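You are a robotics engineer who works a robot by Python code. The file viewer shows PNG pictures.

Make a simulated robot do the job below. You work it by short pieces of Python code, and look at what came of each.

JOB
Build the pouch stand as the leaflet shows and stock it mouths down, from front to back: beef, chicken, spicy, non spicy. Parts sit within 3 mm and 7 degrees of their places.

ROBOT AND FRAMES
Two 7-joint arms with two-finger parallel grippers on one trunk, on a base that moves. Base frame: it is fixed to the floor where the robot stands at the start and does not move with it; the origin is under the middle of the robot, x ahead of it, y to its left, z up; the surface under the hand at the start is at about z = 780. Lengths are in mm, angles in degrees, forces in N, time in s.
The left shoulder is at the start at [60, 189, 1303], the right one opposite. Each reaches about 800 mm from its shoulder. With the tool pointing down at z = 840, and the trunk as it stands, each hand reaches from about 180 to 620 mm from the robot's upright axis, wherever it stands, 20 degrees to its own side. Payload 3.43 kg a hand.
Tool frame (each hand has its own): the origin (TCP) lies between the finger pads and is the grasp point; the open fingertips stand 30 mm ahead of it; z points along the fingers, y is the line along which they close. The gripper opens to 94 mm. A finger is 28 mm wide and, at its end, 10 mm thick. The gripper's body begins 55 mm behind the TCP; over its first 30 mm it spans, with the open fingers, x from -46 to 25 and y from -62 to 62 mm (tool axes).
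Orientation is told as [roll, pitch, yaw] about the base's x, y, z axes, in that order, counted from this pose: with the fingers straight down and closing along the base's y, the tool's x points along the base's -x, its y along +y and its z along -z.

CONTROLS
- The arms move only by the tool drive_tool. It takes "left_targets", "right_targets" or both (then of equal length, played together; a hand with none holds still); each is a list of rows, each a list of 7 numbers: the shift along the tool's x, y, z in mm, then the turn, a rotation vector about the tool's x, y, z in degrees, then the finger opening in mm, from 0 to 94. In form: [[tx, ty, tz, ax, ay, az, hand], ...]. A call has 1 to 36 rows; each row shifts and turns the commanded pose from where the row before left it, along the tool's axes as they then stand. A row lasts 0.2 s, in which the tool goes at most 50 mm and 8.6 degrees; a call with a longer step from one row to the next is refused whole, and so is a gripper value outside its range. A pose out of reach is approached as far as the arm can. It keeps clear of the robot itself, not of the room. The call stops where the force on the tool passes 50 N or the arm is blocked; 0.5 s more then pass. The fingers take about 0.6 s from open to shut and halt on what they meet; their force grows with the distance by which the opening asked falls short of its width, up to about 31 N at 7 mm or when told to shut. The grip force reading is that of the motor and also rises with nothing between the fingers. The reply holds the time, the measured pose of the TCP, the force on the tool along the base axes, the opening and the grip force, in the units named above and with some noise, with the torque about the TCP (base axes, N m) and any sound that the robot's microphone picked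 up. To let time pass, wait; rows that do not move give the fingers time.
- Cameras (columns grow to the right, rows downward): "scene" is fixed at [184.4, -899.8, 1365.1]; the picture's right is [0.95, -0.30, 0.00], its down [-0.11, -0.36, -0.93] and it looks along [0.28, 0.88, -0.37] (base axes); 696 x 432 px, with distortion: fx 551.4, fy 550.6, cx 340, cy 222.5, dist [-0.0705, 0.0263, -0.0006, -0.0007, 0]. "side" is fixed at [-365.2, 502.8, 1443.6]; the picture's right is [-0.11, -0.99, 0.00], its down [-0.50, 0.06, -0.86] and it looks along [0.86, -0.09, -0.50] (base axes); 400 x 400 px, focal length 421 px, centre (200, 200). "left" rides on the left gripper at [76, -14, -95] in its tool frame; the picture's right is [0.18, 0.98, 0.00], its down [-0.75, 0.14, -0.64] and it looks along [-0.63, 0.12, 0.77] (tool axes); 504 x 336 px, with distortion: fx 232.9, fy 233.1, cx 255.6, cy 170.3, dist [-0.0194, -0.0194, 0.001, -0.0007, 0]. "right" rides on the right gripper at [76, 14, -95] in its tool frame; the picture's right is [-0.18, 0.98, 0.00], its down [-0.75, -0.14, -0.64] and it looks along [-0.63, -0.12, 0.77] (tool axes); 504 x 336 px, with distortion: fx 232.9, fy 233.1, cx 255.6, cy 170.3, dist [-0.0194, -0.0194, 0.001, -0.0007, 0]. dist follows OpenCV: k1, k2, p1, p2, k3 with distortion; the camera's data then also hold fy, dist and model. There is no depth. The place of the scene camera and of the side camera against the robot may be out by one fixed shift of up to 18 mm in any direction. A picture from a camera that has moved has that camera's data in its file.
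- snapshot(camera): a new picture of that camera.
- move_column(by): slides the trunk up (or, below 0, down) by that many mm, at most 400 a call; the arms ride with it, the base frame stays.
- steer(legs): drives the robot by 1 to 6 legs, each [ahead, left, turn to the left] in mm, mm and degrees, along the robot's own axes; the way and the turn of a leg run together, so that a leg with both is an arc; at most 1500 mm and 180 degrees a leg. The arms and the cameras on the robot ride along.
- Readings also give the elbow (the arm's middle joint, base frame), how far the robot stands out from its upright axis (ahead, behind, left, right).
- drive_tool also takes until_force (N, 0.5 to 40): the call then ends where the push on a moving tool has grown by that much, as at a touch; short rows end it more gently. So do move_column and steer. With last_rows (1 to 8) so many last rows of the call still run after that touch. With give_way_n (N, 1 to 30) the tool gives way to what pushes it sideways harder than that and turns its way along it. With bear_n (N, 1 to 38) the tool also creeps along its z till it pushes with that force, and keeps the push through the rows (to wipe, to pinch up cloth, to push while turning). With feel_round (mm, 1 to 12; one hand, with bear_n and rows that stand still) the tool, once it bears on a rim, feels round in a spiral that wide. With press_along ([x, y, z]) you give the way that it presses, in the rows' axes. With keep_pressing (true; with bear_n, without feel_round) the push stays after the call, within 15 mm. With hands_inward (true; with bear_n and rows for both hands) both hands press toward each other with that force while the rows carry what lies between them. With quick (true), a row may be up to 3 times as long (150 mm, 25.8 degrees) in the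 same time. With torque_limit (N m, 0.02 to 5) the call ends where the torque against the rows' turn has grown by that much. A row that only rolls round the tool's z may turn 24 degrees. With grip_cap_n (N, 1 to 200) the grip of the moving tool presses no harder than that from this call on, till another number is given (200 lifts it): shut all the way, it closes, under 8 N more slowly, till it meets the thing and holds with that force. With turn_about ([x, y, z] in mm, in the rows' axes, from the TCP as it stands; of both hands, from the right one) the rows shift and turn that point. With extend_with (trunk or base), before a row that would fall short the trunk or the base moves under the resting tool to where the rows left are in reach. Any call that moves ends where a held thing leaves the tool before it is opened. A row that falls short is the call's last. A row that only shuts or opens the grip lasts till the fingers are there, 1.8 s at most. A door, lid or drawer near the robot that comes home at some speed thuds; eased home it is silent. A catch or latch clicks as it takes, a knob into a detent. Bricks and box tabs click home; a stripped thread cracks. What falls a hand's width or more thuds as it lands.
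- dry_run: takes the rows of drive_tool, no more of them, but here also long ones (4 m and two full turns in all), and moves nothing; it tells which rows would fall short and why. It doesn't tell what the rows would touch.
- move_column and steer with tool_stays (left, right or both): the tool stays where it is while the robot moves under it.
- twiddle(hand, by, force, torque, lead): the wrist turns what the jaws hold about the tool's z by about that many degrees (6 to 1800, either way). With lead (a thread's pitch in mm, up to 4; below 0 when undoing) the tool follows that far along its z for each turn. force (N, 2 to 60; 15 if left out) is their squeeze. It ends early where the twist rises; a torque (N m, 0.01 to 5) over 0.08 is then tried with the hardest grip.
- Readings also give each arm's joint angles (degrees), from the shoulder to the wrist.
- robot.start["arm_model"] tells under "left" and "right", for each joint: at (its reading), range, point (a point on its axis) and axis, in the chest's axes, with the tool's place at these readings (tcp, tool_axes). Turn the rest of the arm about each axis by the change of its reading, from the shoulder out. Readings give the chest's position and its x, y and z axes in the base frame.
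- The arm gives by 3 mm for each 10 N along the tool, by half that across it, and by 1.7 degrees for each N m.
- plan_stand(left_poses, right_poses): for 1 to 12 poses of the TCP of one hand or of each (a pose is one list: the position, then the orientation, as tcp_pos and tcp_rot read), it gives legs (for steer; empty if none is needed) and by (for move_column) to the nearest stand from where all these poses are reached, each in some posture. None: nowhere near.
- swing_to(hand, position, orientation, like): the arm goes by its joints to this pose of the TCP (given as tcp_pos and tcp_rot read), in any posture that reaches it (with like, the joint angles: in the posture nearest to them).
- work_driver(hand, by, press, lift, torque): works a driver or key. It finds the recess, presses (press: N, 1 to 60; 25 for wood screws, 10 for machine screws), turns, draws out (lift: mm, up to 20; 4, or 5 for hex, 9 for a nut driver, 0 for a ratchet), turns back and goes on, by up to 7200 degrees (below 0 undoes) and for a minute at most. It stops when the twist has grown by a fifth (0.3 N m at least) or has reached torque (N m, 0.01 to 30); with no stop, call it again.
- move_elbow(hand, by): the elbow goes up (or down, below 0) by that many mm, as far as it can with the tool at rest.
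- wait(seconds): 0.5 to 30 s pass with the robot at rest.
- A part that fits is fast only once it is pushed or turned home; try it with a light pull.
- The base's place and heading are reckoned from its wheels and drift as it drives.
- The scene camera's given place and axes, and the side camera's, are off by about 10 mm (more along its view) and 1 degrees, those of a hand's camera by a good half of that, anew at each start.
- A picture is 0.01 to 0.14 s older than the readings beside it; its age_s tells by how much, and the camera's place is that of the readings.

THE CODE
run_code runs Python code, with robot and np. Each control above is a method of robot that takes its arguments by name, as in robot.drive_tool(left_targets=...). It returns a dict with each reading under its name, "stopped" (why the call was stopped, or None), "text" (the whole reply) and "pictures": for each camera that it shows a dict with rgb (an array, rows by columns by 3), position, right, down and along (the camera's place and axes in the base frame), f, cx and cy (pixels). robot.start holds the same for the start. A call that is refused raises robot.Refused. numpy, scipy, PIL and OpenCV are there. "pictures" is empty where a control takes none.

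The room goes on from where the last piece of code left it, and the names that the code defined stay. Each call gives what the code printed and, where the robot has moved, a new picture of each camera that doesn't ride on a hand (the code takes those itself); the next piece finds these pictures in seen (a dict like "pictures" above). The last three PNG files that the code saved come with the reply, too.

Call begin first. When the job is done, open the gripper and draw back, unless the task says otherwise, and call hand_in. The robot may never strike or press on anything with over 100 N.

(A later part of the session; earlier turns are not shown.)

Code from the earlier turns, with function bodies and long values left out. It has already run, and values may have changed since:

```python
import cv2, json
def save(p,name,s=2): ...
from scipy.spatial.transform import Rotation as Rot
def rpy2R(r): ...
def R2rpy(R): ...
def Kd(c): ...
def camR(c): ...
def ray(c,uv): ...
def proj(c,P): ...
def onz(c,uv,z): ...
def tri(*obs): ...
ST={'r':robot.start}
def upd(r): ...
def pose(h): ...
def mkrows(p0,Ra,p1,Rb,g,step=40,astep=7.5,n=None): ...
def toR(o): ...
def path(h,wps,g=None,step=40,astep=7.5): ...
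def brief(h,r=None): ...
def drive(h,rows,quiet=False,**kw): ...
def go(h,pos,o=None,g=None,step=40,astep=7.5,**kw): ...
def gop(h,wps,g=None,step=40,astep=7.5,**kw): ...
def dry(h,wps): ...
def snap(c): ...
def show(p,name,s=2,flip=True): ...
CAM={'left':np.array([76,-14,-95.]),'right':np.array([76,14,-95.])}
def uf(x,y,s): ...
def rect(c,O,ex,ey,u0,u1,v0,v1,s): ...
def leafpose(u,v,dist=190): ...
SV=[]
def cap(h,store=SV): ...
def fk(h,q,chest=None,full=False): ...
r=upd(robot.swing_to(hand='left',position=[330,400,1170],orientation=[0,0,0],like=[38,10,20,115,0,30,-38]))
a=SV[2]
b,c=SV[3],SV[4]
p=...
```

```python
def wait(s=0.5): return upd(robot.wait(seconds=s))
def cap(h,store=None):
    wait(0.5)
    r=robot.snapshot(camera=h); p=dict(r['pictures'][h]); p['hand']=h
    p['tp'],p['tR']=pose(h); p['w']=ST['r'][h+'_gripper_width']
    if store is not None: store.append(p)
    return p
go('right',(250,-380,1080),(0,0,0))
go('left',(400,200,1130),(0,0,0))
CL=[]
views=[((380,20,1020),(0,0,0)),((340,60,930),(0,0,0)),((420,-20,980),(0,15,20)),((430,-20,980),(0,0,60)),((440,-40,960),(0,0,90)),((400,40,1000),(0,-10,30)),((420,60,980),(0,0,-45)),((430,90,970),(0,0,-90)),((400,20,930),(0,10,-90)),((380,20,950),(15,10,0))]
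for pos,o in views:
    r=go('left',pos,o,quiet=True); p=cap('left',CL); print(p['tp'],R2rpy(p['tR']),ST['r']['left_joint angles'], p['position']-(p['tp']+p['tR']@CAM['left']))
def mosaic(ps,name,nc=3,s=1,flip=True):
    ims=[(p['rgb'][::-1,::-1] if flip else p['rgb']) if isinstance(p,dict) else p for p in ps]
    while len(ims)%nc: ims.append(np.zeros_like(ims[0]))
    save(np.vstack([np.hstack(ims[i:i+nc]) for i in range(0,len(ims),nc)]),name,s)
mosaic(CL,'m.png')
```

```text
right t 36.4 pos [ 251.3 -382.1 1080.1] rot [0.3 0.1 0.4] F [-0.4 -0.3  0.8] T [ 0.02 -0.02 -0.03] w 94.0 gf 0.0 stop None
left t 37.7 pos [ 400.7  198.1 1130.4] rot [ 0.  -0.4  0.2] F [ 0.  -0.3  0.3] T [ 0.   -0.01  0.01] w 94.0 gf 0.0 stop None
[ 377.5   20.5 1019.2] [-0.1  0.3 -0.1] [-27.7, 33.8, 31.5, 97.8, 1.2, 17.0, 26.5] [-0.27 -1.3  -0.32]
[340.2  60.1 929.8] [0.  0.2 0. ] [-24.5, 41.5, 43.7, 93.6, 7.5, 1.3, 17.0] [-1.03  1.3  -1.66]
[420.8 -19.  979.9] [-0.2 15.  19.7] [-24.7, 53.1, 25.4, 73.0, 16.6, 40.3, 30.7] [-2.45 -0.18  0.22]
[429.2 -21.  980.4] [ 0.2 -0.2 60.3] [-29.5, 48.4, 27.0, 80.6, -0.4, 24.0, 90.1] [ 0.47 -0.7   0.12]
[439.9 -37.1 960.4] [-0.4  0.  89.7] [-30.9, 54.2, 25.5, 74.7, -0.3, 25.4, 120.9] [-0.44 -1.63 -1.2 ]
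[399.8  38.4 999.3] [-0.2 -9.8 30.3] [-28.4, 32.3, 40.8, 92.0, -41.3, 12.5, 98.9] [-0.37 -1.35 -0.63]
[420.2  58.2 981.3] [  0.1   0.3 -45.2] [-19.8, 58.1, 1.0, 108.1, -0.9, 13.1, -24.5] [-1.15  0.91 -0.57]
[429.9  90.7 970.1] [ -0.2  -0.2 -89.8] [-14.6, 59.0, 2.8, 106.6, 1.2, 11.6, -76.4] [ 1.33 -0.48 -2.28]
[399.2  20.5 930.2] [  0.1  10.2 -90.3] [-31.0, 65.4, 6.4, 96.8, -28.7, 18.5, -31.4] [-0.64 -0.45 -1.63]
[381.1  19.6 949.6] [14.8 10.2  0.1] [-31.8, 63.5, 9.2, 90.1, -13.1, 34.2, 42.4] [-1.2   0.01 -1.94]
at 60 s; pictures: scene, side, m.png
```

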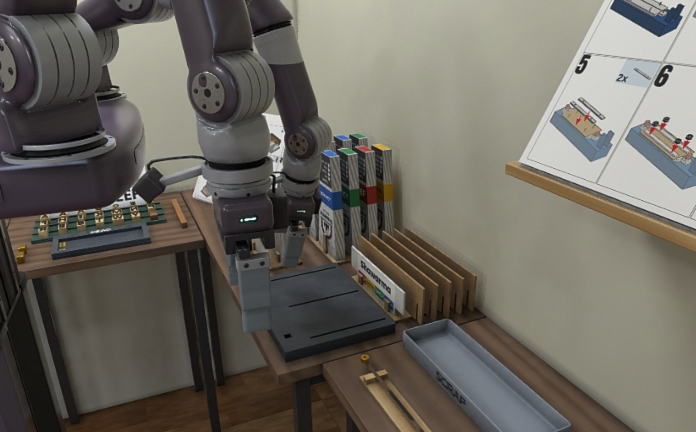

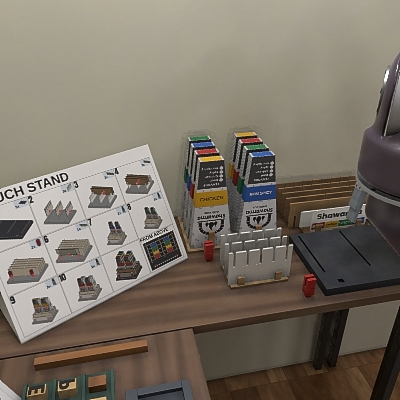

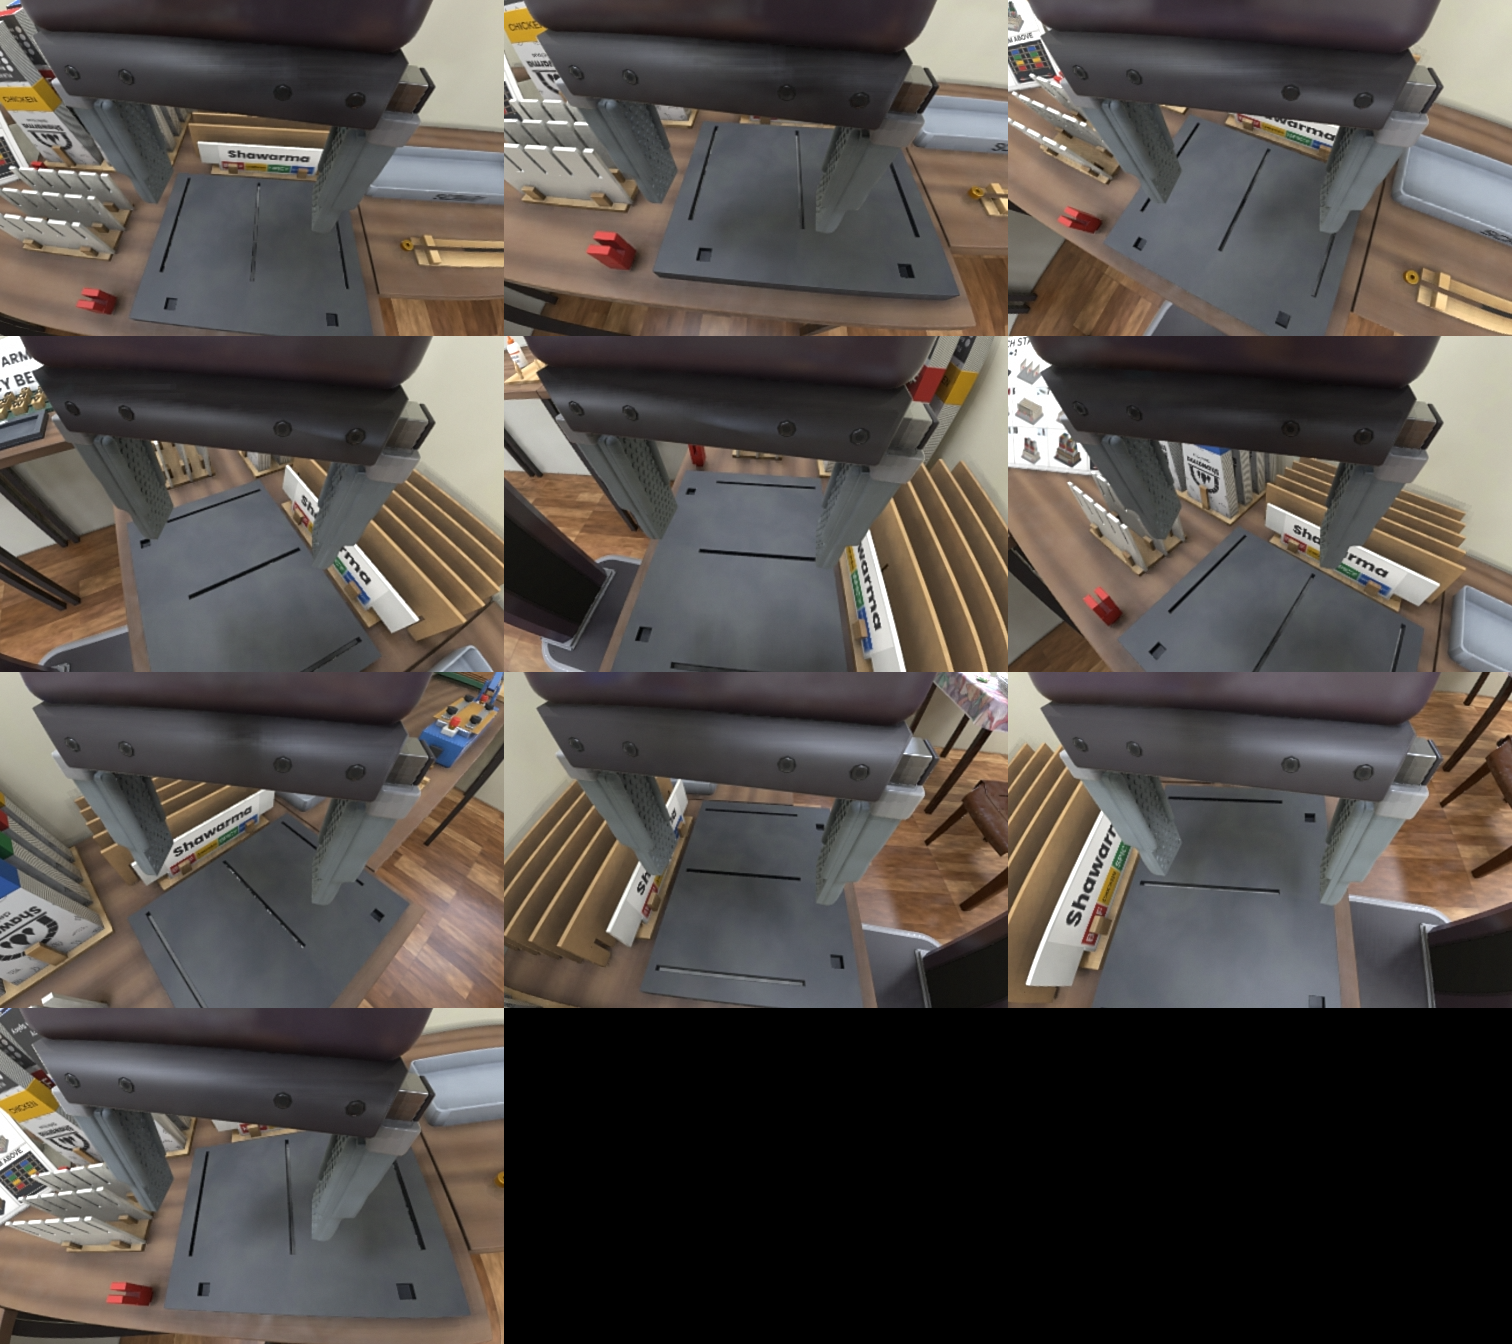

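```python
for i in range(5):
    p=cap('left'); print(p['tp'],ST['r']['left_tcp_rot'],p['position'],p['tR'].T@(p['position']-p['tp']),Rot.from_matrix(camR(p)@p['tR']).as_rotvec(degrees=True))
print()
for p in CL: print(p['tR'].T@(p['position']-p['tp']),Rot.from_matrix(camR(p)@p['tR']).as_rotvec(degrees=True))
```

```text
[381.1  19.6 949.6] [14.8, 10.2, 0.0] [ 320.8  -18.3 1048. ] [ 76.77 -14.63 -92.99] [ 33.29  27.65 -75.86]
[381.1  19.6 949.6] [14.8, 10.2, 0.0] [ 320.8  -18.3 1048. ] [ 76.77 -14.63 -92.99] [ 33.29  27.65 -75.86]
[381.1  19.6 949.6] [14.8, 10.2, 0.0] [ 320.8  -18.3 1048. ] [ 76.77 -14.63 -92.99] [ 33.29  27.65 -75.86]
[381.1  19.6 949.6] [14.8, 10.2, 0.0] [ 320.8  -18.3 1048. ] [ 76.77 -14.63 -92.99] [ 33.29  27.65 -75.86]
[381.1  19.6 949.6] [14.8, 10.2, 0.0] [ 320.8  -18.3 1048. ] [ 76.77 -14.63 -92.99] [ 33.29  27.65 -75.86]

[ 76.27 -15.3  -94.68] [ 33.15  27.57 -75.98]
[ 77.03 -12.7  -93.33] [ 33.11  27.68 -75.96]
[ 78.35 -13.34 -94.6 ] [ 33.22  27.56 -75.91]
[ 76.37 -14.75 -95.12] [ 33.06  27.77 -75.97]
[ 77.63 -13.56 -93.81] [ 33.32  27.6  -75.92]
[ 77.09 -14.98 -94.55] [ 33.29  27.69 -75.93]
[ 77.45 -14.18 -94.42] [ 33.13  27.46 -76.07]
[ 75.52 -12.66 -92.72] [ 33.36  27.53 -75.99]
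[ 75.26 -14.64 -93.47] [ 33.29  27.59 -75.95]
[ 76.84 -14.53 -92.95] [ 33.3   27.68 -75.92]
at 63 s; pictures: scene, side
```

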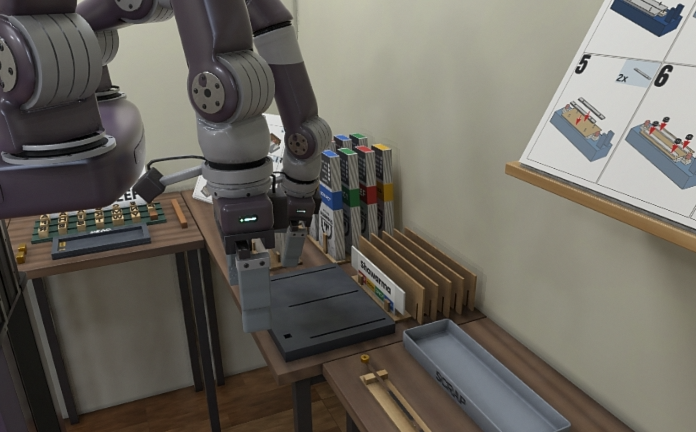

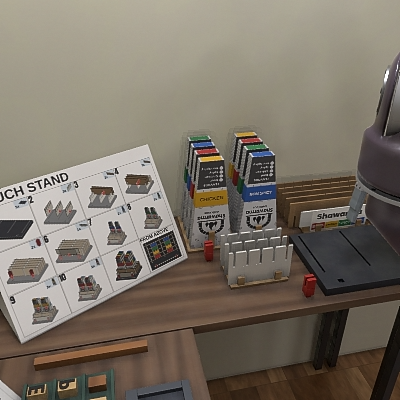

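```python
def mkmask(poly):
    m=np.zeros((1008,1512),np.uint8); cv2.fillPoly(m,[np.array(poly,np.int32)],255)
    m=cv2.resize(m,(504,336),interpolation=cv2.INTER_AREA)[::-1,::-1]
    return cv2.dilate((m>0).astype(np.uint8),np.ones((7,7),np.uint8))>0
MASK={'left':mkmask([(60,0),(100,105),(155,245),(190,310),(220,325),(350,520),(385,530),(435,605),(475,612),(520,515),(497,440),(455,315),(990,378),(953,510),(935,575),(935,695),(990,698),(1025,635),(1070,628),(1180,440),(1215,440),(1260,370),(1308,260),(1225,190),(1300,0)]),
'right':mkmask([(0,0),(0,105),(75,270),(30,325),(105,420),(145,420),(305,630),(345,637),(415,708),(480,705),(488,570),(455,500),(385,335),(1005,268),(955,435),(940,510),(985,618),(1020,618),(1075,535),(1120,515),(1255,295),(1300,275),(1325,205),(1365,100),(1390,20),(1350,0)])}
def Rz(a): return Rot.from_euler('z',a,degrees=True).as_matrix()
def topview(c,x,y,z,yaw,u0,u1,v0,v1,s):
    # image: up = +u, left = +v
    Rr=Rz(yaw); return rect(c,np.array([x,y,z]),-Rr[:,1],Rr[:,0],-v1,-v0,u0,u1,s)
ims=[topview(p,447.8,17.5,796,5.8,-150,100,-165,165,2.2) for p in [CL[i] for i in (0,1,3,7,8,9)]]
mosaic(ims,'m.png',2)
```

```text
at 63 s; pictures: m.png
```

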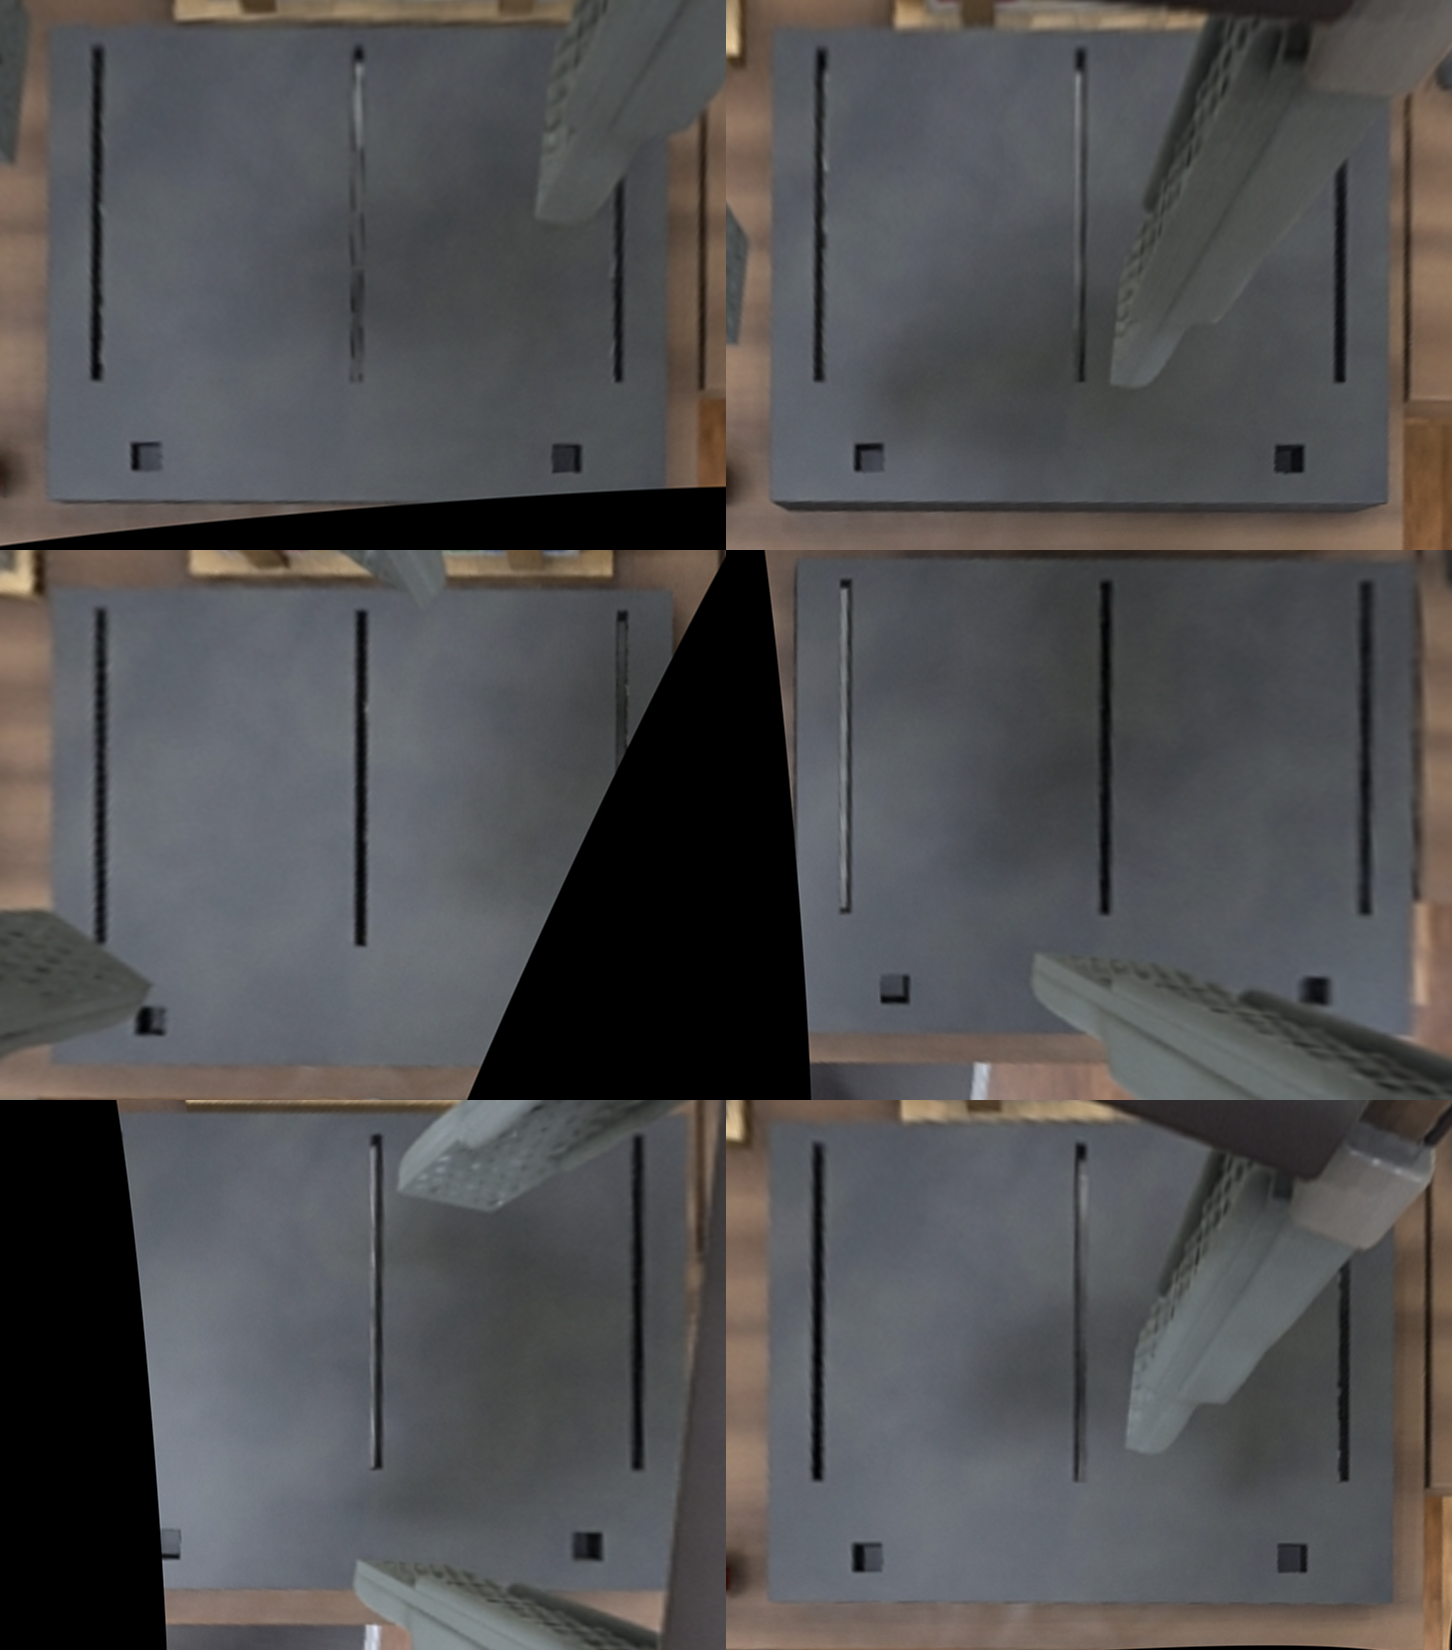

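```python
from scipy.optimize import least_squares
from scipy.ndimage import map_coordinates, gaussian_filter
HE={'left':np.zeros(6),'right':np.zeros(6)}
def cc(p,he=None,src='cam'):
    # corrected camera
    if 'hand' not in p: return p
    he=HE[p['hand']] if he is None else he
    M=camR(p); pos=np.array(p['position'],float)
    if src=='tcp':
        M=NOMR[p['hand']]@p['tR'].T; pos=p['tp']+p['tR']@NOMP[p['hand']]
    q=dict(p); q['position']=pos+M.T@he[:3]; M2=Rot.from_rotvec(he[3:6],degrees=True).as_matrix()@M
    q['right'],q['down'],q['along']=M2; q.pop('hand'); q['h']=p['hand']; return q
NOMR={'left':Rot.from_matrix([camR(p)@p['tR'] for p in CL]).mean().as_matrix()}; NOMP={'left':np.mean([p['tR'].T@(p['position']-p['tp']) for p in CL],0)}
def fproj(c,P):
    K,d=Kd(c); Q=(np.atleast_2d(P)-c['position'])@np.array([c['right'],c['down'],c['along']]).T
    x=Q[:,0]/Q[:,2]; y=Q[:,1]/Q[:,2]; r2=x*x+y*y; k=1+d[0]*r2+d[1]*r2*r2
    o=np.stack([K[0,0]*(x*k+2*d[2]*x*y+d[3]*(r2+2*x*x))+K[0,2],K[1,1]*(y*k+d[2]*(r2+2*y*y)+2*d[3]*x*y)+K[1,2]],1)
    o[(Q[:,2]<=0)|(r2>2.3)]=-1000
    return o
pk={0:dict(Lf=(98,46),Ln=(97,380),Mf=(359,46),Mn=(356,382),Rn=(619,382),hL=(147,457),hR=(567,459)),
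1:dict(Lf=(96,48),Ln=(93,381),Mf=(354,49),Mn=(354,381),Rn=(613,383),hL=(143,458),hR=(563,459)),
3:dict(Lf=(101,58),Mf=(362,61),Mn=(360,396),Rf=(622,61),hL=(150,471)),
7:dict(Lf=(120,29),Ln=(119,363),Mf=(380,31),Mn=(379,364),Rf=(640,32),Rn=(639,364),hL=(169,439),hR=(590,441)),
8:dict(Mf=(376,35),Mn=(377,369),Rn=(638,370),hR=(588,446)),
9:dict(Lf=(92,43),Ln=(92,381),Mf=(355,44),Mn=(354,381),Rn=(618,381),hL=(141,457),hR=(566,458))}
obs=[]
for i,d in pk.items():
    for n,(X,Y) in d.items():
        P=np.array([447.8,17.5,796])+Rz(5.8)@np.array([100-Y/2.2,165-X/2.2,0]); obs.append((i,n,proj(CL[i],P)[0]))
def bp(x):
    x0,y0,z0,yaw,Ls,S,uh,vh=x
    d=dict(Lf=(Ls,S),Ln=(-Ls,S),Mf=(Ls,0),Mn=(-Ls,0),Rf=(Ls,-S),Rn=(-Ls,-S),hL=(uh,vh),hR=(uh,-vh))
    return {k:np.array([x0,y0,z0])+Rz(yaw)@np.array([*v,0]) for k,v in d.items()}
for src in ['tcp','cam']:
    def res(x):
        B=bp(x[6:]); return np.concatenate([fproj(cc(CL[i],x[:6],src),B[n])[0]-uv for i,n,uv in obs])
    s=least_squares(res,np.r_[np.zeros(6),447.8,17.5,796,5.8,76,118.5,-110,95.5]); print(src,s.x,np.sqrt(np.mean(s.fun**2)))
HE['left']=s.x[:6]
```

```text
tcp [  -8.21   -0.02   -1.29   -0.08   -0.08   -0.04  448.58   13.39  799.65    5.64   75.23  117.22 -109.58   94.67] 0.2776574411116511
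cam [  -8.74    0.36   -9.17    0.05   -0.03   -0.32  450.08   11.7   797.72    5.34   77.85  120.81 -113.25   97.67] 0.5061975349757604
at 63 s; pictures: none, as the robot has not moved
```

```python
_cc=cc
def cc(p,he=None,src='tcp'): return _cc(p,he,src)
def res(x):
    B=bp(x[6:]); return np.concatenate([fproj(cc(CL[i],x[:6]),B[n])[0]-uv for i,n,uv in obs])
s=least_squares(res,np.r_[np.zeros(6),447.8,17.5,796,5.8,76,118.5,-110,95.5]); HE['left']=s.x[:6]
gop('left',[((380,100,1080),(0,0,0)),((300,380,1100),(0,0,0))])
CR=[]
views=[((380,0,1020),(0,0,0)),((350,-30,930),(0,0,0)),((420,-20,980),(0,15,20)),((430,-20,980),(0,0,60)),((440,-60,960),(0,0,90)),((400,-40,910),(0,0,90)),((420,60,980),(0,0,-45)),((430,90,970),(0,0,-90)),((400,20,930),(0,0,-90)),((380,20,950),(-15,10,0))]
for pos,o in views:
    r=go('right',pos,o,quiet=True); p=cap('right',CR); print(p['tp'],R2rpy(p['tR']),ST['r']['right_joint angles'])
NOMR['right']=Rot.from_matrix([camR(p)@p['tR'] for p in CR]).mean().as_matrix(); NOMP['right']=np.mean([p['tR'].T@(p['position']-p['tp']) for p in CR],0)
ims=[topview(cc(p),448.6,13.4,799.6,5.64,-150,100,-165,165,2.2) for p in [CR[i] for i in (0,1,3,4,7,9)]]
mosaic(ims,'m.png',2)
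```

```text
left t 65.7 pos [ 298.1  380.9 1098.7] rot [ 0.  -0.2  0.2] F [0.4 1.1 0.2] T [ 0.02 -0.05  0.01] w 94.0 gf 0.0 stop None
[ 382.5    1.6 1018. ] [-0.4  0.  -0.2] [-30.6, 31.8, 36.2, 91.4, -0.9, 20.6, 31.7]
[348.4 -31.6 928.2] [ 0.2 -0.3 -0.1] [-28.6, 41.7, 43.4, 89.5, -0.1, 5.1, 28.9]
[421.7 -19.  982.2] [-0.4 15.2 19.9] [-24.6, 51.8, 26.5, 72.2, 1.4, 44.6, 3.6]
[429.8 -18.5 980.4] [ 0.1 -0.3 60.1] [-24.4, 42.5, 34.0, 81.3, 0.9, 21.8, -36.4]
[440.4 -60.4 959.3] [-0.2 -0.2 90. ] [-18.6, 45.0, 35.3, 80.1, 0.1, 19.3, -71.6]
[400.  -40.5 910.7] [ 0.   0.5 90. ] [-23.8, 49.8, 39.0, 79.4, -1.8, 11.9, -64.4]
[421.4  59.2 979.3] [  0.    0.4 -44.9] [-34.4, 47.6, 30.3, 74.4, 0.7, 27.7, 78.7]
[428.9  91.2 970.3] [ -0.1   0.  -90.2] [-37.1, 53.5, 27.0, 67.9, 0.2, 31.5, 127.1]
[401.5  20.1 929.6] [ -0.1   0.  -90.2] [-31.5, 49.8, 35.7, 76.9, 0.3, 17.5, 121.3]
[378.9  18.9 951. ] [-15.   10.    0.2] [-36.5, 54.9, 28.5, 71.9, -9.5, 41.8, 43.0]
at 90 s; pictures: scene, side, m.png
```

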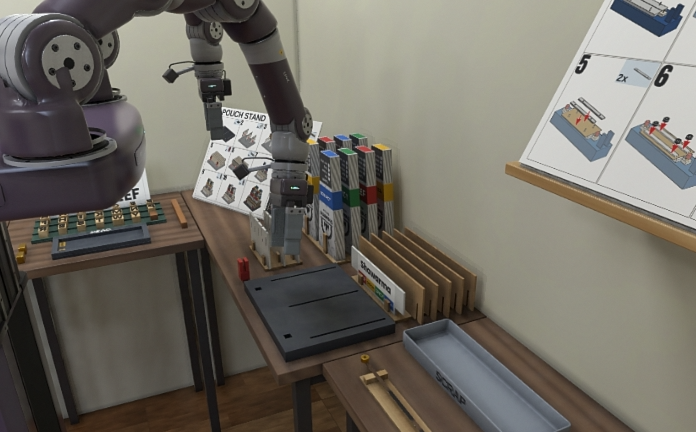

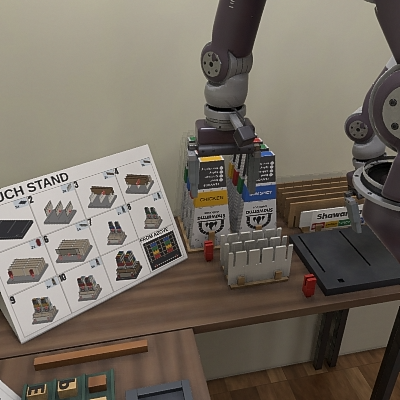

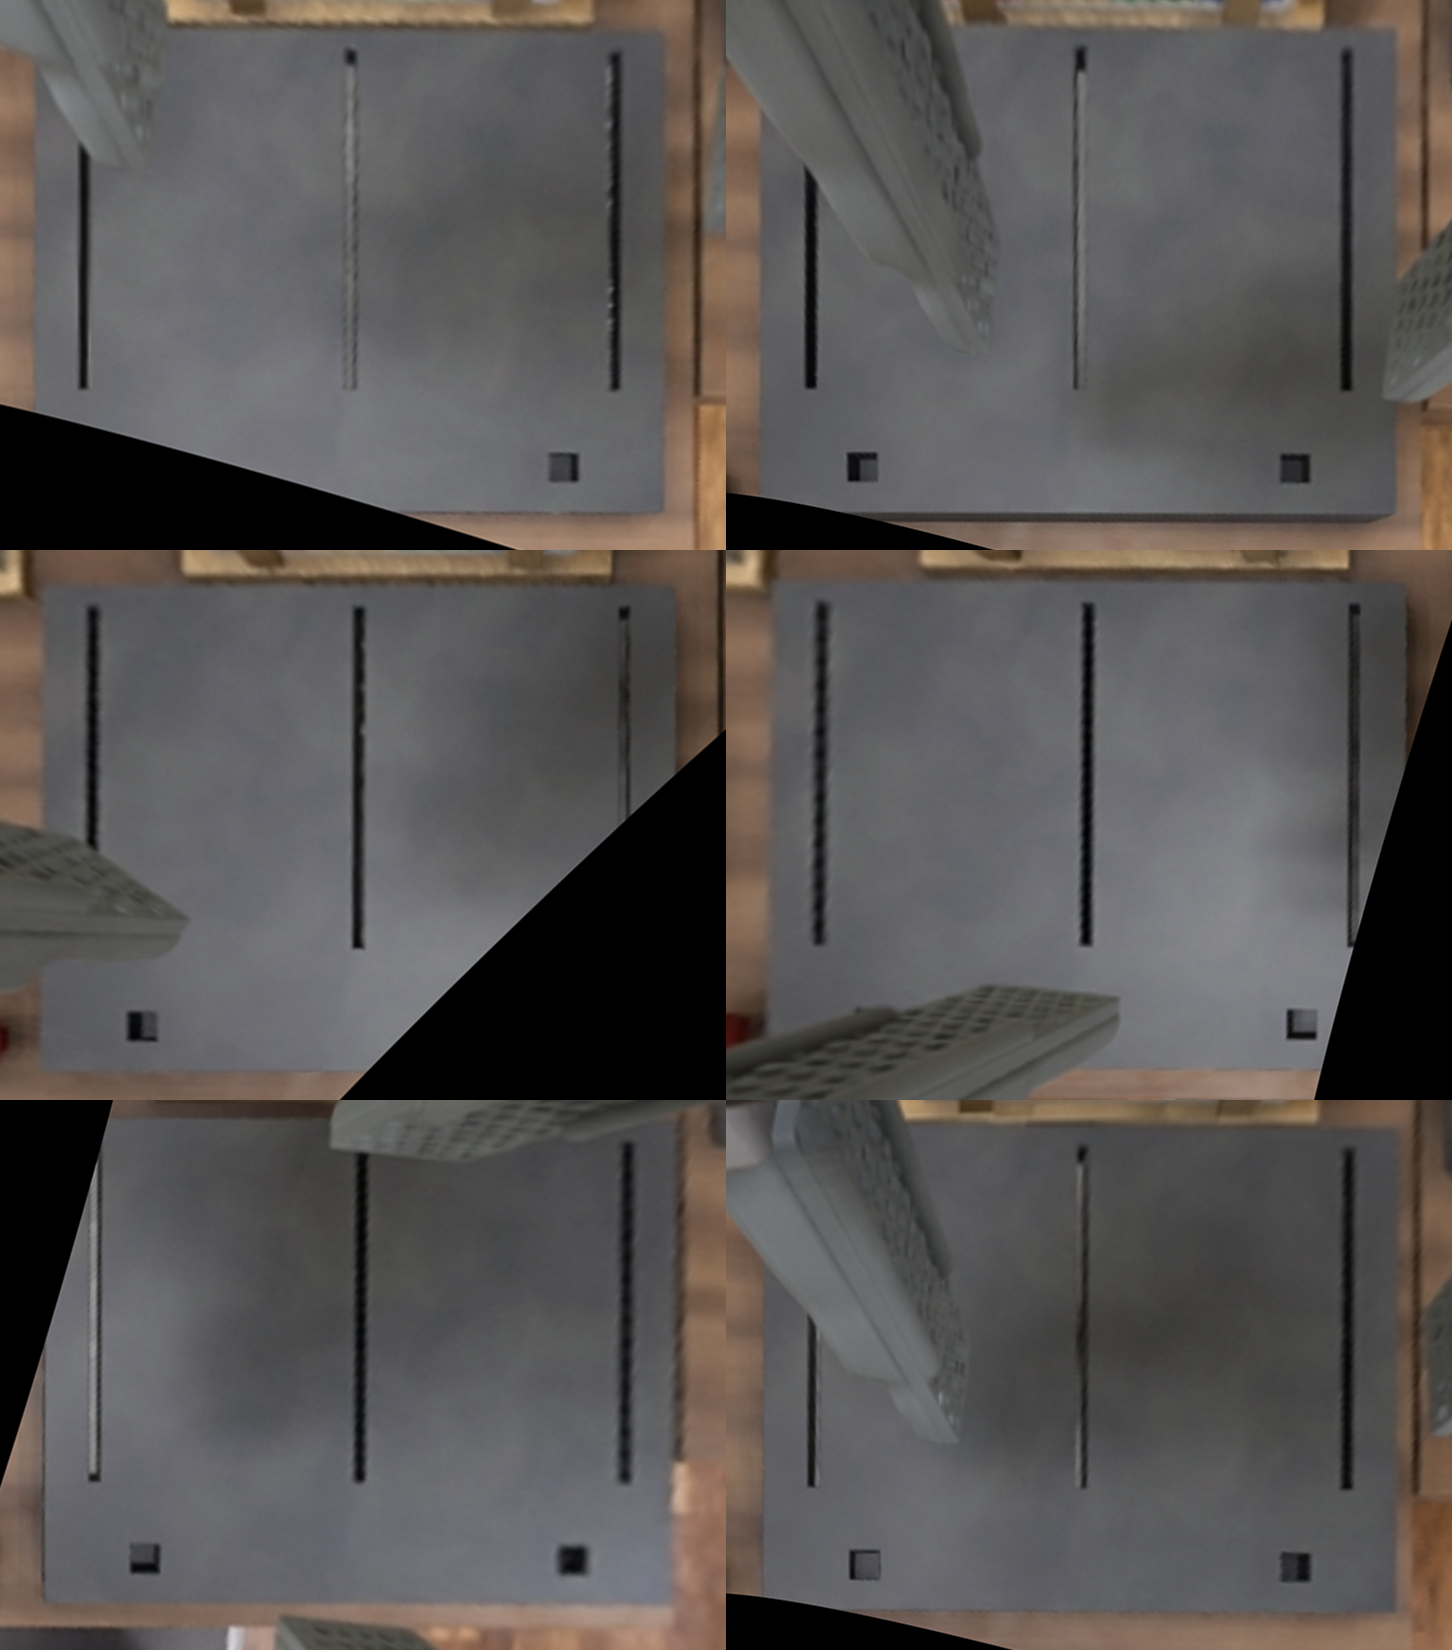

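```python
pkr={0:dict(Ln=(84,389),Mf=(350,49),Mn=(350,390),Rf=(615,53),Rn=(614,391),hR=(563,467)),
1:dict(Ln=(85,389),Mf=(355,48),Mn=(354,390),Rf=(621,49),Rn=(620,391),hL=(136,467),hR=(569,468)),
3:dict(Lf=(93,56),Mf=(359,57),Mn=(358,399),Rf=(624,56),hL=(142,476)),
4:dict(Lf=(96,52),Ln=(93,395),Mf=(362,53),Mn=(360,396),Rf=(629,54),hR=(575,474)),
7:dict(Ln=(94,382),Mn=(359,383),Rf=(628,43),Rn=(624,383),hL=(145,458),hR=(573,460)),
9:dict(Ln=(88,387),Mf=(356,46),Mn=(355,388),Rf=(622,49),Rn=(620,390),hL=(139,465),hR=(569,467))}
obr=[]
for i,d in pkr.items():
    for n,(X,Y) in d.items():
        P=np.array([448.6,13.4,799.6])+Rz(5.64)@np.array([100-Y/2.2,165-X/2.2,0]); obr.append((i,n,fproj(cc(CR[i],np.zeros(6)),P)[0]))
def res(x):
    B=bp(x[6:]); return np.concatenate([fproj(cc(CR[i],x[:6]),B[n])[0]-uv for i,n,uv in obr])
s=least_squares(res,np.r_[np.zeros(6),447.8,17.5,796,5.8,76,118.5,-110,95.5]); print(s.x,np.sqrt(np.mean(s.fun**2))); HE['right']=s.x[:6]

def chan(p,kind):
    key='_'+kind
    if key not in p:
        f=p['rgb'].astype(float)
        p[key]={'g':f.mean(2),'rb':f[...,0]-f[...,2],'b':f[...,2],'rg':f[...,0]-f[...,1]}[kind]
    return p[key]
def findedges(p,c,segs,rad,mask=True,minc=3,sp=4):
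    # seg: (A,B,inside_dir or None,polarity,channel); polarity>0: brighter toward inside_dir
    out=[]
    for k,sg in enumerate(segs):
        if sg is None: continue
        A,B,ins,pol,kind=sg[:5]
        if len(sg)>5 and not sg[5](c): continue
        e=fproj(c,np.array([A,B])); 
        ts=np.linspace(0,1,30); pp=fproj(c,A+ts[:,None]*(B-A)); ok=pp[:,0]>-900
        if ok.sum()<5: continue
        Ln=np.linalg.norm(np.diff(pp[ok],axis=0),axis=1).sum()/ok.mean()
        n=int(np.clip(Ln/sp,1,60)); ts=(np.arange(n)+.5)/n
        P=A+ts[:,None]*(B-A); uv=fproj(c,P); d=fproj(c,P+(B-A)/np.linalg.norm(B-A)*.3)-uv
        di=fproj(c,P+np.array(ins)*.3)-uv
        img=chan(p,kind); H,W=img.shape
        for t,u,dd,d2 in zip(ts,uv,d,di):
            if not(4<u[0]<W-5 and 4<u[1]<H-5): continue
            m=p.get('mask',MASK[p['hand']] if 'hand' in p and mask else None)
            if m is not None and m[int(u[1]+.5),int(u[0]+.5)]: continue
            dd=dd/np.linalg.norm(dd); nr=np.array([-dd[1],dd[0]]); 
            if nr@d2<0: nr=-nr
            ss=np.arange(-rad-1,rad+1.01,.125); hw=min(1.5,Ln/n/2.5); aa=np.linspace(-hw,hw,5)
            Q=u+ss[:,None,None]*nr+aa[None,:,None]*dd
            pr=map_coordinates(img,[Q[...,1],Q[...,0]],order=1,mode='nearest').mean(1)
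            g=np.gradient(gaussian_filter(pr,4,mode='nearest'))*8; g=g*pol if pol else np.abs(g)
            w=g*np.exp(-.5*(ss/(rad*1.0))**2); 
            cand=[i for i in range(8,len(ss)-8) if g[i]>=g[i-1] and g[i]>g[i+1] and g[i]>minc]
            if not cand: continue
            i=max(cand,key=lambda i:w[i]); off=ss[i]+.125*.5*(g[i-1]-g[i+1])/(g[i-1]-2*g[i]+g[i+1]-1e-9)
            out.append((k,t,*(u+off*nr),*nr))
    return np.array(out).reshape(-1,6)
def efit(imgs,model,x0,free=None,he=(),rads=(3,2,1.5,1.5),prior=None,verbose=True,minc=3):
    x=np.array(x0,float); free=list(range(len(x))) if free is None else list(free)
    H={h:HE[h].copy() for h in HE}
    for rad in rads:
        E=[findedges(p,cc(p,H.get(p.get('hand'))),model(x,p),rad,minc=minc) for p in imgs]
        def unpack(z):
            y=x.copy(); y[free]=z[:len(free)]; HH=dict(H)
            for j,h in enumerate(he): HH[h]=z[len(free)+6*j:len(free)+6*j+6]
            return y,HH
        C0=[cc(p,H.get(p.get('hand'))) for p in imgs]
        def res(z,split=False):
            y,HH=unpack(z); o=[]
            for p,e,c in zip(imgs,E,C0):
                if not len(e): o.append(np.zeros(0)); continue
                sg=model(y,p); A=np.array([sg[int(k)][0] for k in e[:,0]]); B=np.array([sg[int(k)][1] for k in e[:,0]])
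                if he: c=cc(p,HH.get(p.get('hand')))
                o.append(((fproj(c,A+e[:,1:2]*(B-A))-e[:,2:4])*e[:,4:6]).sum(1))
            if split: return o
            if prior is not None: o.append(((y-np.array(x0))/np.array(prior))[free]*.3)
            return np.concatenate(o)
        z0=np.concatenate([x[free]]+[H[h] for h in he])
        s=least_squares(res,z0,loss='cauchy',f_scale=max(.3,rad/5),diff_step=None,x_scale=1.)
        rr=res(s.x,True); x,H=unpack(s.x)
    if verbose:
        print('n',[len(r) for r in rr]); print('mad',np.array([np.median(np.abs(r))*1.48 if len(r) else 0 for r in rr]))
        try: print('sd',np.sqrt(np.diag(np.linalg.inv(s.jac.T@s.jac)))*.5)
        except Exception: pass
        print('x',x)
    return (x,H) if he else x
def overlay(p,segs,s=3,flip=True,crop=None,col=(0,255,0)):
    c=cc(p); im=cv2.resize(p['rgb'],None,fx=s,fy=s,interpolation=cv2.INTER_CUBIC)
    for sg in segs:
        if sg is None or (len(sg)>5 and not sg[5](c)): continue
        A,B=np.array(sg[0]),np.array(sg[1]); q=fproj(c,A+np.linspace(0,1,20)[:,None]*(B-A)); q=q[q[:,0]>-900]
        if len(q)>1: cv2.polylines(im,[np.round(((q+.5)*s-.5)*16).astype(np.int32)],False,col,1,cv2.LINE_AA,4)
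    if flip: im=im[::-1,::-1]
    if crop: im=im[crop[1]*s:crop[3]*s,crop[0]*s:crop[2]*s]
    return np.ascontiguousarray(im)
def rectsegs(T,u0,u1,v0,v1,z,pol,kind,sh=0.):
    o,Rr=T; f=lambda u,v:o+Rr@np.array([u,v,z])
    return [(f(u0,v0+sh),f(u0,v1-sh),Rr[:,0],pol,kind),(f(u1,v0+sh),f(u1,v1-sh),-Rr[:,0],pol,kind),(f(u0+sh,v0),f(u1-sh,v0),Rr[:,1],pol,kind),(f(u0+sh,v1),f(u1-sh,v1),-Rr[:,1],pol,kind)]
def basemodel(x,p=None):
    x0,y0,z0,yaw,Ls,Ws,S,uh,vh,hh,uf_,ub,vw=x; T=(np.array([x0,y0,z0]),Rz(yaw)); sg=[]
    for v in(-S,0,S):
        r=rectsegs(T,-Ls,Ls,v-Ws,v+Ws,0,-1,'g',1.2)
        # skip the long edges when the camera looks into the slot
        vis=lambda c,v=v,T=T: abs((T[1].T@(c['position']-T[0]))[1]-v)>0.25*(c['position'][2]-T[0][2])
        sg+=[q+(vis,) for q in r]
    for v in(-vh,vh): sg+=rectsegs(T,uh-hh,uh+hh,v-hh,v+hh,0,-1,'g',2)
    r=rectsegs(T,uf_,ub,-vw,vw,0,-1,'rb',4)
    sg+=[q+((lambda c,q=q:(c['position']-q[0])@q[2]>0),) for q in r]
    return sg
xb0=[448.6,13.4,799.6,5.64,75.3,2.4,117.2,-109.6,94.7,6.5,-129,84,139]
xb,H=efit(CL+CR,basemodel,xb0,he=('left','right')); print(H)
HE.update(H)
mosaic([overlay(p,basemodel(xb),2) for p in (CL[1],CL[7],CR[5],CR[9])],'m.png',2)
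```

```text
[   0.11   -0.03    4.35    0.11    0.31    0.92  449.05   14.68  799.63    6.12   76.79  119.45 -111.53   96.37] 0.4643529536286892
n [189, 192, 171, 219, 210, 196, 193, 213, 198, 213, 188, 172, 223, 231, 221, 233, 229, 210, 239, 254]
mad [0.63 1.05 0.46 1.46 0.32 1.31 0.7  0.58 0.3  0.26 0.52 0.65 0.77 0.26 0.3  0.22 0.89 0.4  0.41 0.18]
sd [0.18 0.05 0.22 0.05 0.19 0.03 0.11 0.22 0.14 0.07 0.21 0.21 0.12 0.37 0.27 0.23 0.05 0.07 0.04 0.29 0.21 0.22 0.03 0.06 0.04]
x [ 449.42   14.66  802.17    6.69   75.63    2.35  118.16 -109.97   95.22    6.63 -130.11   86.04  140.4 ]
{'left': array([-10.37,   0.87,  -4.73,   0.07,  -0.91,   0.74]), 'right': array([-3.83,  0.17,  6.5 ,  0.26, -0.48,  1.14])}
at 90 s; pictures: none, as the robot has not moved
```

```python
PV=[]
for p in CL+CR:
    x=efit([p],basemodel,xb,free=[0,1,2,3],rads=(3,2,1.5),verbose=False); PV.append(x)
    e=findedges(p,cc(p),basemodel(x),1.5); sg=basemodel(x); A=np.array([sg[int(k)][0] for k in e[:,0]]); B=np.array([sg[int(k)][1] for k in e[:,0]])
    r=((fproj(cc(p),A+e[:,1:2]*(B-A))-e[:,2:4])*e[:,4:6]).sum(1)
    dcam=p['position']-(p['tp']+p['tR']@NOMP[p['hand']])
    print(p['hand'],p['tp'],R2rpy(p['tR']).round(),(x-xb)[:4],round(np.median(abs(r))*1.48,2),dcam)
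```

```text
left [ 377.5   20.5 1019.2] [-0.  0. -0.] [-0.23  0.96 -1.37 -0.02] 0.18 [ 0.51 -1.23  0.71]
left [340.2  60.1 929.8] [0. 0. 0.] [ 0.12  0.77 -1.32  0.02] 0.13 [-0.25  1.36 -0.63]
left [420.8 -19.  979.9] [-0. 15. 20.] [ 0.3  -0.12 -0.62 -0.01] 0.15 [-1.51  0.23  1.02]
left [429.2 -21.  980.4] [ 0. -0. 60.] [-1.54 -0.94 -1.28  0.12] 0.14 [0.8  0.01 1.15]
left [439.9 -37.1 960.4] [-0.  0. 90.] [-0.53  0.96 -1.36 -0.01] 0.15 [-0.51 -0.85 -0.16]
left [399.8  38.4 999.3] [ -0. -10.  30.] [ 0.48 -0.63 -1.63  0.09] 0.18 [ 0.11 -0.99  0.53]
left [420.2  58.2 981.3] [  0.   0. -45.] [-0.11 -1.46 -0.64  0.07] 0.16 [-0.55  0.39  0.46]
left [429.9  90.7 970.1] [ -0.  -0. -90.] [ 0.8  -0.93 -0.59 -0.02] 0.21 [ 1.4  -1.26 -1.25]
left [399.2  20.5 930.2] [  0.  10. -90.] [-0.18  0.2   0.13 -0.02] 0.2 [-0.58 -1.41 -0.75]
left [381.1  19.6 949.6] [15. 10.  0.] [ 0.26 -0.06  0.35 -0.03] 0.19 [-0.25 -0.19 -1.07]
right [ 382.5    1.6 1018. ] [-0.  0. -0.] [ 0.61  0.56 -0.36 -0.05] 0.2 [-1.56 -1.96  0.31]
right [348.4 -31.6 928.2] [ 0. -0. -0.] [-2.31 -0.48 -0.73  0.04] 0.15 [1.77 1.06 0.77]
right [421.7 -19.  982.2] [-0. 15. 20.] [-0.36 -0.82 -0.22  0.03] 0.21 [-0.79 -0.22 -0.53]
right [429.8 -18.5 980.4] [ 0. -0. 60.] [ 0.07  0.17 -0.    0.13] 0.18 [-0.   -0.12 -1.01]
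right [440.4 -60.4 959.3] [-0. -0. 90.] [ 0.31 -0.07  0.57 -0.01] 0.16 [-1.04  0.63 -0.67]
right [400.  -40.5 910.7] [ 0.  0. 90.] [ 0.32 -0.4   0.45 -0.01] 0.12 [-0.47  1.17 -1.15]
right [421.4  59.2 979.3] [  0.   0. -45.] [ 0.75 -1.07 -0.95  0.03] 0.2 [-0.51  0.55  1.48]
right [428.9  91.2 970.3] [ -0.   0. -90.] [-0.96 -0.61 -1.2  -0.09] 0.13 [ 0.03 -0.15  0.64]
right [401.5  20.1 929.6] [ -0.   0. -90.] [ 0.45 -0.36 -0.4  -0.15] 0.21 [-1.57  0.95  0.24]
right [378.9  18.9 951. ] [-15.  10.   0.] [-0.16 -0.05 -0.02 -0.12] 0.13 [ 0.28  0.9  -0.14]
at 90 s; pictures: none, as the robot has not moved
```

```python
def toolpose(p):
    h=p['hand']
    if '_tpa' not in p:
        Rc=camR(p).T@NOMR[h]; Ra=Rot.from_matrix([Rc,p['tR']]).mean().as_matrix()
        p['_tpa']=.5*(p['tp']+np.array(p['position'])-Ra@NOMP[h]); p['_tRa']=Ra
    d=p.get('d')
    if d is None: return p['_tpa'],p['_tRa']
    return p['_tpa']+d[:3],Rot.from_rotvec(d[3:],degrees=True).as_matrix()@p['_tRa']
def cc(p,he=None):
    if 'hand' not in p: return p
    h=p['hand']; he=HE[h] if he is None else he
    tp,tR=toolpose(p); M=NOMR[h]@tR.T
    q={k:p[k] for k in('rgb','f','fy','cx','cy','dist')}; q['position']=tp+tR@NOMP[h]+M.T@he[:3]
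    q['right'],q['down'],q['along']=Rot.from_rotvec(he[3:6],degrees=True).as_matrix()@M
    return q
def bfit(imgs,model,x0,free=None,he=(),rads=(3,2,1.5),prior=None,verbose=True,minc=3,sd=(.5,.06),sig=.5):
    # model + per-view pose offsets (+ hand-eye); Gauss-Newton with robust weights
    x=np.array(x0,float); free=list(range(len(x))) if free is None else list(free); nf=len(free)
    H={h:HE[h].copy() for h in HE}; nh=6*len(he); N=nf+nh+6*len(imgs)
    for p in imgs: p.setdefault('d',np.zeros(6))
    def rs(p,e,y,hh):
        sg=model(y,p); A=np.array([sg[int(k)][0] for k in e[:,0]]); B=np.array([sg[int(k)][1] for k in e[:,0]])
        return ((fproj(cc(p,hh),A+e[:,1:2]*(B-A))-e[:,2:4])*e[:,4:6]).sum(1)
    for rad in rads:
        E=[findedges(p,cc(p,H.get(p.get('hand'))),model(x,p),rad,minc=minc) for p in imgs]
        for it in range(4):
            AA=np.eye(N)*1e-6; bb=np.zeros(N); RR=[]
            for i,(p,e) in enumerate(zip(imgs,E)):
                o=nf+nh+6*i; w6=1/np.array([sd[0]]*3+[sd[1]]*3)**2
                AA[o:o+6,o:o+6]+=np.diag(w6); bb[o:o+6]-=w6*p['d']
                if not len(e): RR.append(np.zeros(0)); continue
                hh=H.get(p.get('hand')); r=rs(p,e,x,hh); RR.append(r); J=np.zeros((len(r),N)); ep=1e-3
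                for j,f in enumerate(free):
                    y=x.copy(); y[f]+=ep; J[:,j]=(rs(p,e,y,hh)-r)/ep
                if p.get('hand') in he:
                    for j in range(6):
                        h2=hh.copy(); h2[j]+=ep; J[:,nf+6*he.index(p['hand'])+j]=(rs(p,e,x,h2)-r)/ep
                if sd[0]>.011:
                  for j in range(6):
                    p['d'][j]+=ep; J[:,o+j]=(rs(p,e,x,hh)-r)/ep; p['d'][j]-=ep
                w=1/(1+(r/max(.3,rad/(2+it)))**2)/sig**2
                AA+=J.T@(J*w[:,None]); bb-=J.T@(w*r)
            if prior is not None:
                wp=1/np.array(prior,float)[free]**2; AA[:nf,:nf]+=np.diag(wp); bb[:nf]-=wp*(x-np.array(x0))[free]
            dz=np.linalg.solve(AA,bb); x[free]+=dz[:nf]
            for j,h in enumerate(he): H[h]=H[h]+dz[nf+6*j:nf+6*j+6]
            if sd[0]>.011:
                for i,p in enumerate(imgs): p['d']=p['d']+dz[nf+nh+6*i:nf+nh+6*i+6]
    if verbose:
        print(' n',[len(r) for r in RR],'mad',np.array([np.median(np.abs(r))*1.48 if len(r) else 0 for r in RR]))
        print(' x',x); print(' sd',np.sqrt(np.diag(np.linalg.inv(AA)))[:nf+nh])
    return (x,H) if he else x
xb,H=bfit(CL+CR,basemodel,xb,he=('left','right'),rads=(3,2,1.5,1.5)); print(H); HE.update(H)
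D=np.array([p['d'] for p in CL+CR]); print(D[:10].mean(0),D[10:].mean(0),D.std(0))
for h in HE: print(h,NOMP[h]+NOMR[h].T@HE[h][:3])
mosaic([overlay(p,basemodel(xb),2) for p in (CL[1],CL[7],CR[5],CR[9])],'m.png',2)
```

```text
n [186, 197, 170, 221, 209, 195, 215, 213, 200, 213, 188, 197, 233, 231, 221, 234, 230, 212, 239, 254] mad [0.17 0.17 0.14 0.16 0.17 0.16 0.21 0.26 0.23 0.12 0.18 0.17 0.2  0.17 0.17 0.16 0.21 0.17 0.28 0.12]
 x [ 449.12   14.02  800.79    6.     75.69    2.27  117.98 -110.     95.14    6.56 -130.07   85.92  140.19]
 sd [0.19 0.16 1.   0.15 0.23 0.02 0.32 0.32 0.26 0.04 0.37 0.26 0.38 0.44 0.63 0.92 0.04 0.1  0.12 0.42 0.63 0.89 0.03 0.1  0.12]
{'left': array([-8.98,  0.42, -4.1 ,  0.03, -0.42,  0.2 ]), 'right': array([-2.35, -0.96,  7.39,  0.26, -0.05,  0.62])}
[ 0.05  0.15  0.    0.01  0.   -0.  ] [-0.05 -0.15 -0.   -0.01  0.01 -0.  ] [0.45 0.45 0.37 0.03 0.02 0.02]
left [ 77.41 -23.32 -97.38]
right [ 73.39  10.99 -88.61]
at 90 s; pictures: none, as the robot has not moved
```

```python
gop('right',[((380,-50,1020),(0,0,0)),((330,-300,1020),(0,0,0))])
CB=[]
views=[((330,300,1000),(0,0,6)),((280,290,940),(0,0,6)),((400,290,960),(0,0,6)),((400,290,960),(0,0,-84)),((390,250,960),(0,0,96))]
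for k,(pos,o) in enumerate(views):
    if k==4: go('left',(390,270,960),(0,0,6),quiet=True)
    r=go('left',pos,o,quiet=True); p=cap('left',CB); print(p['tp'],R2rpy(p['tR']),ST['r']['left_joint angles'])
show(CB[1],'l.png',3); mosaic([CB[i] for i in (0,2,3,4)],'m.png',2,1.6)
```

```text
right t 92.6 pos [ 328.4 -300.1 1018.5] rot [ 0.2 -0.2  0.1] F [0.6 1.1 0.5] T [ 0.02 -0.04  0.03] w 94.0 gf 0.0 stop None
[330.6 298.2 999.7] [0.  0.1 5.8] [22.1, 38.4, 22.1, 119.2, 4.5, 0.4, -20.8]
[279.6 289.7 939.7] [-0.2 -0.2  6.3] [24.8, 44.2, 31.8, 118.4, -0.9, -14.6, -17.7]
[401.  291.  960.7] [-0.1  0.1  5.8] [16.7, 49.1, 19.0, 103.5, 0.7, 8.4, -11.7]
[397.8 288.6 959.7] [  0.    0.3 -84.1] [16.5, 49.3, 18.8, 104.5, -1.0, 7.3, -99.6]
[389.4 250.8 961.6] [-0.  -0.1 95.9] [10.8, 46.3, 22.4, 106.3, 0.7, 4.9, 84.5]
at 108 s; pictures: scene, side, l.png, m.png
```

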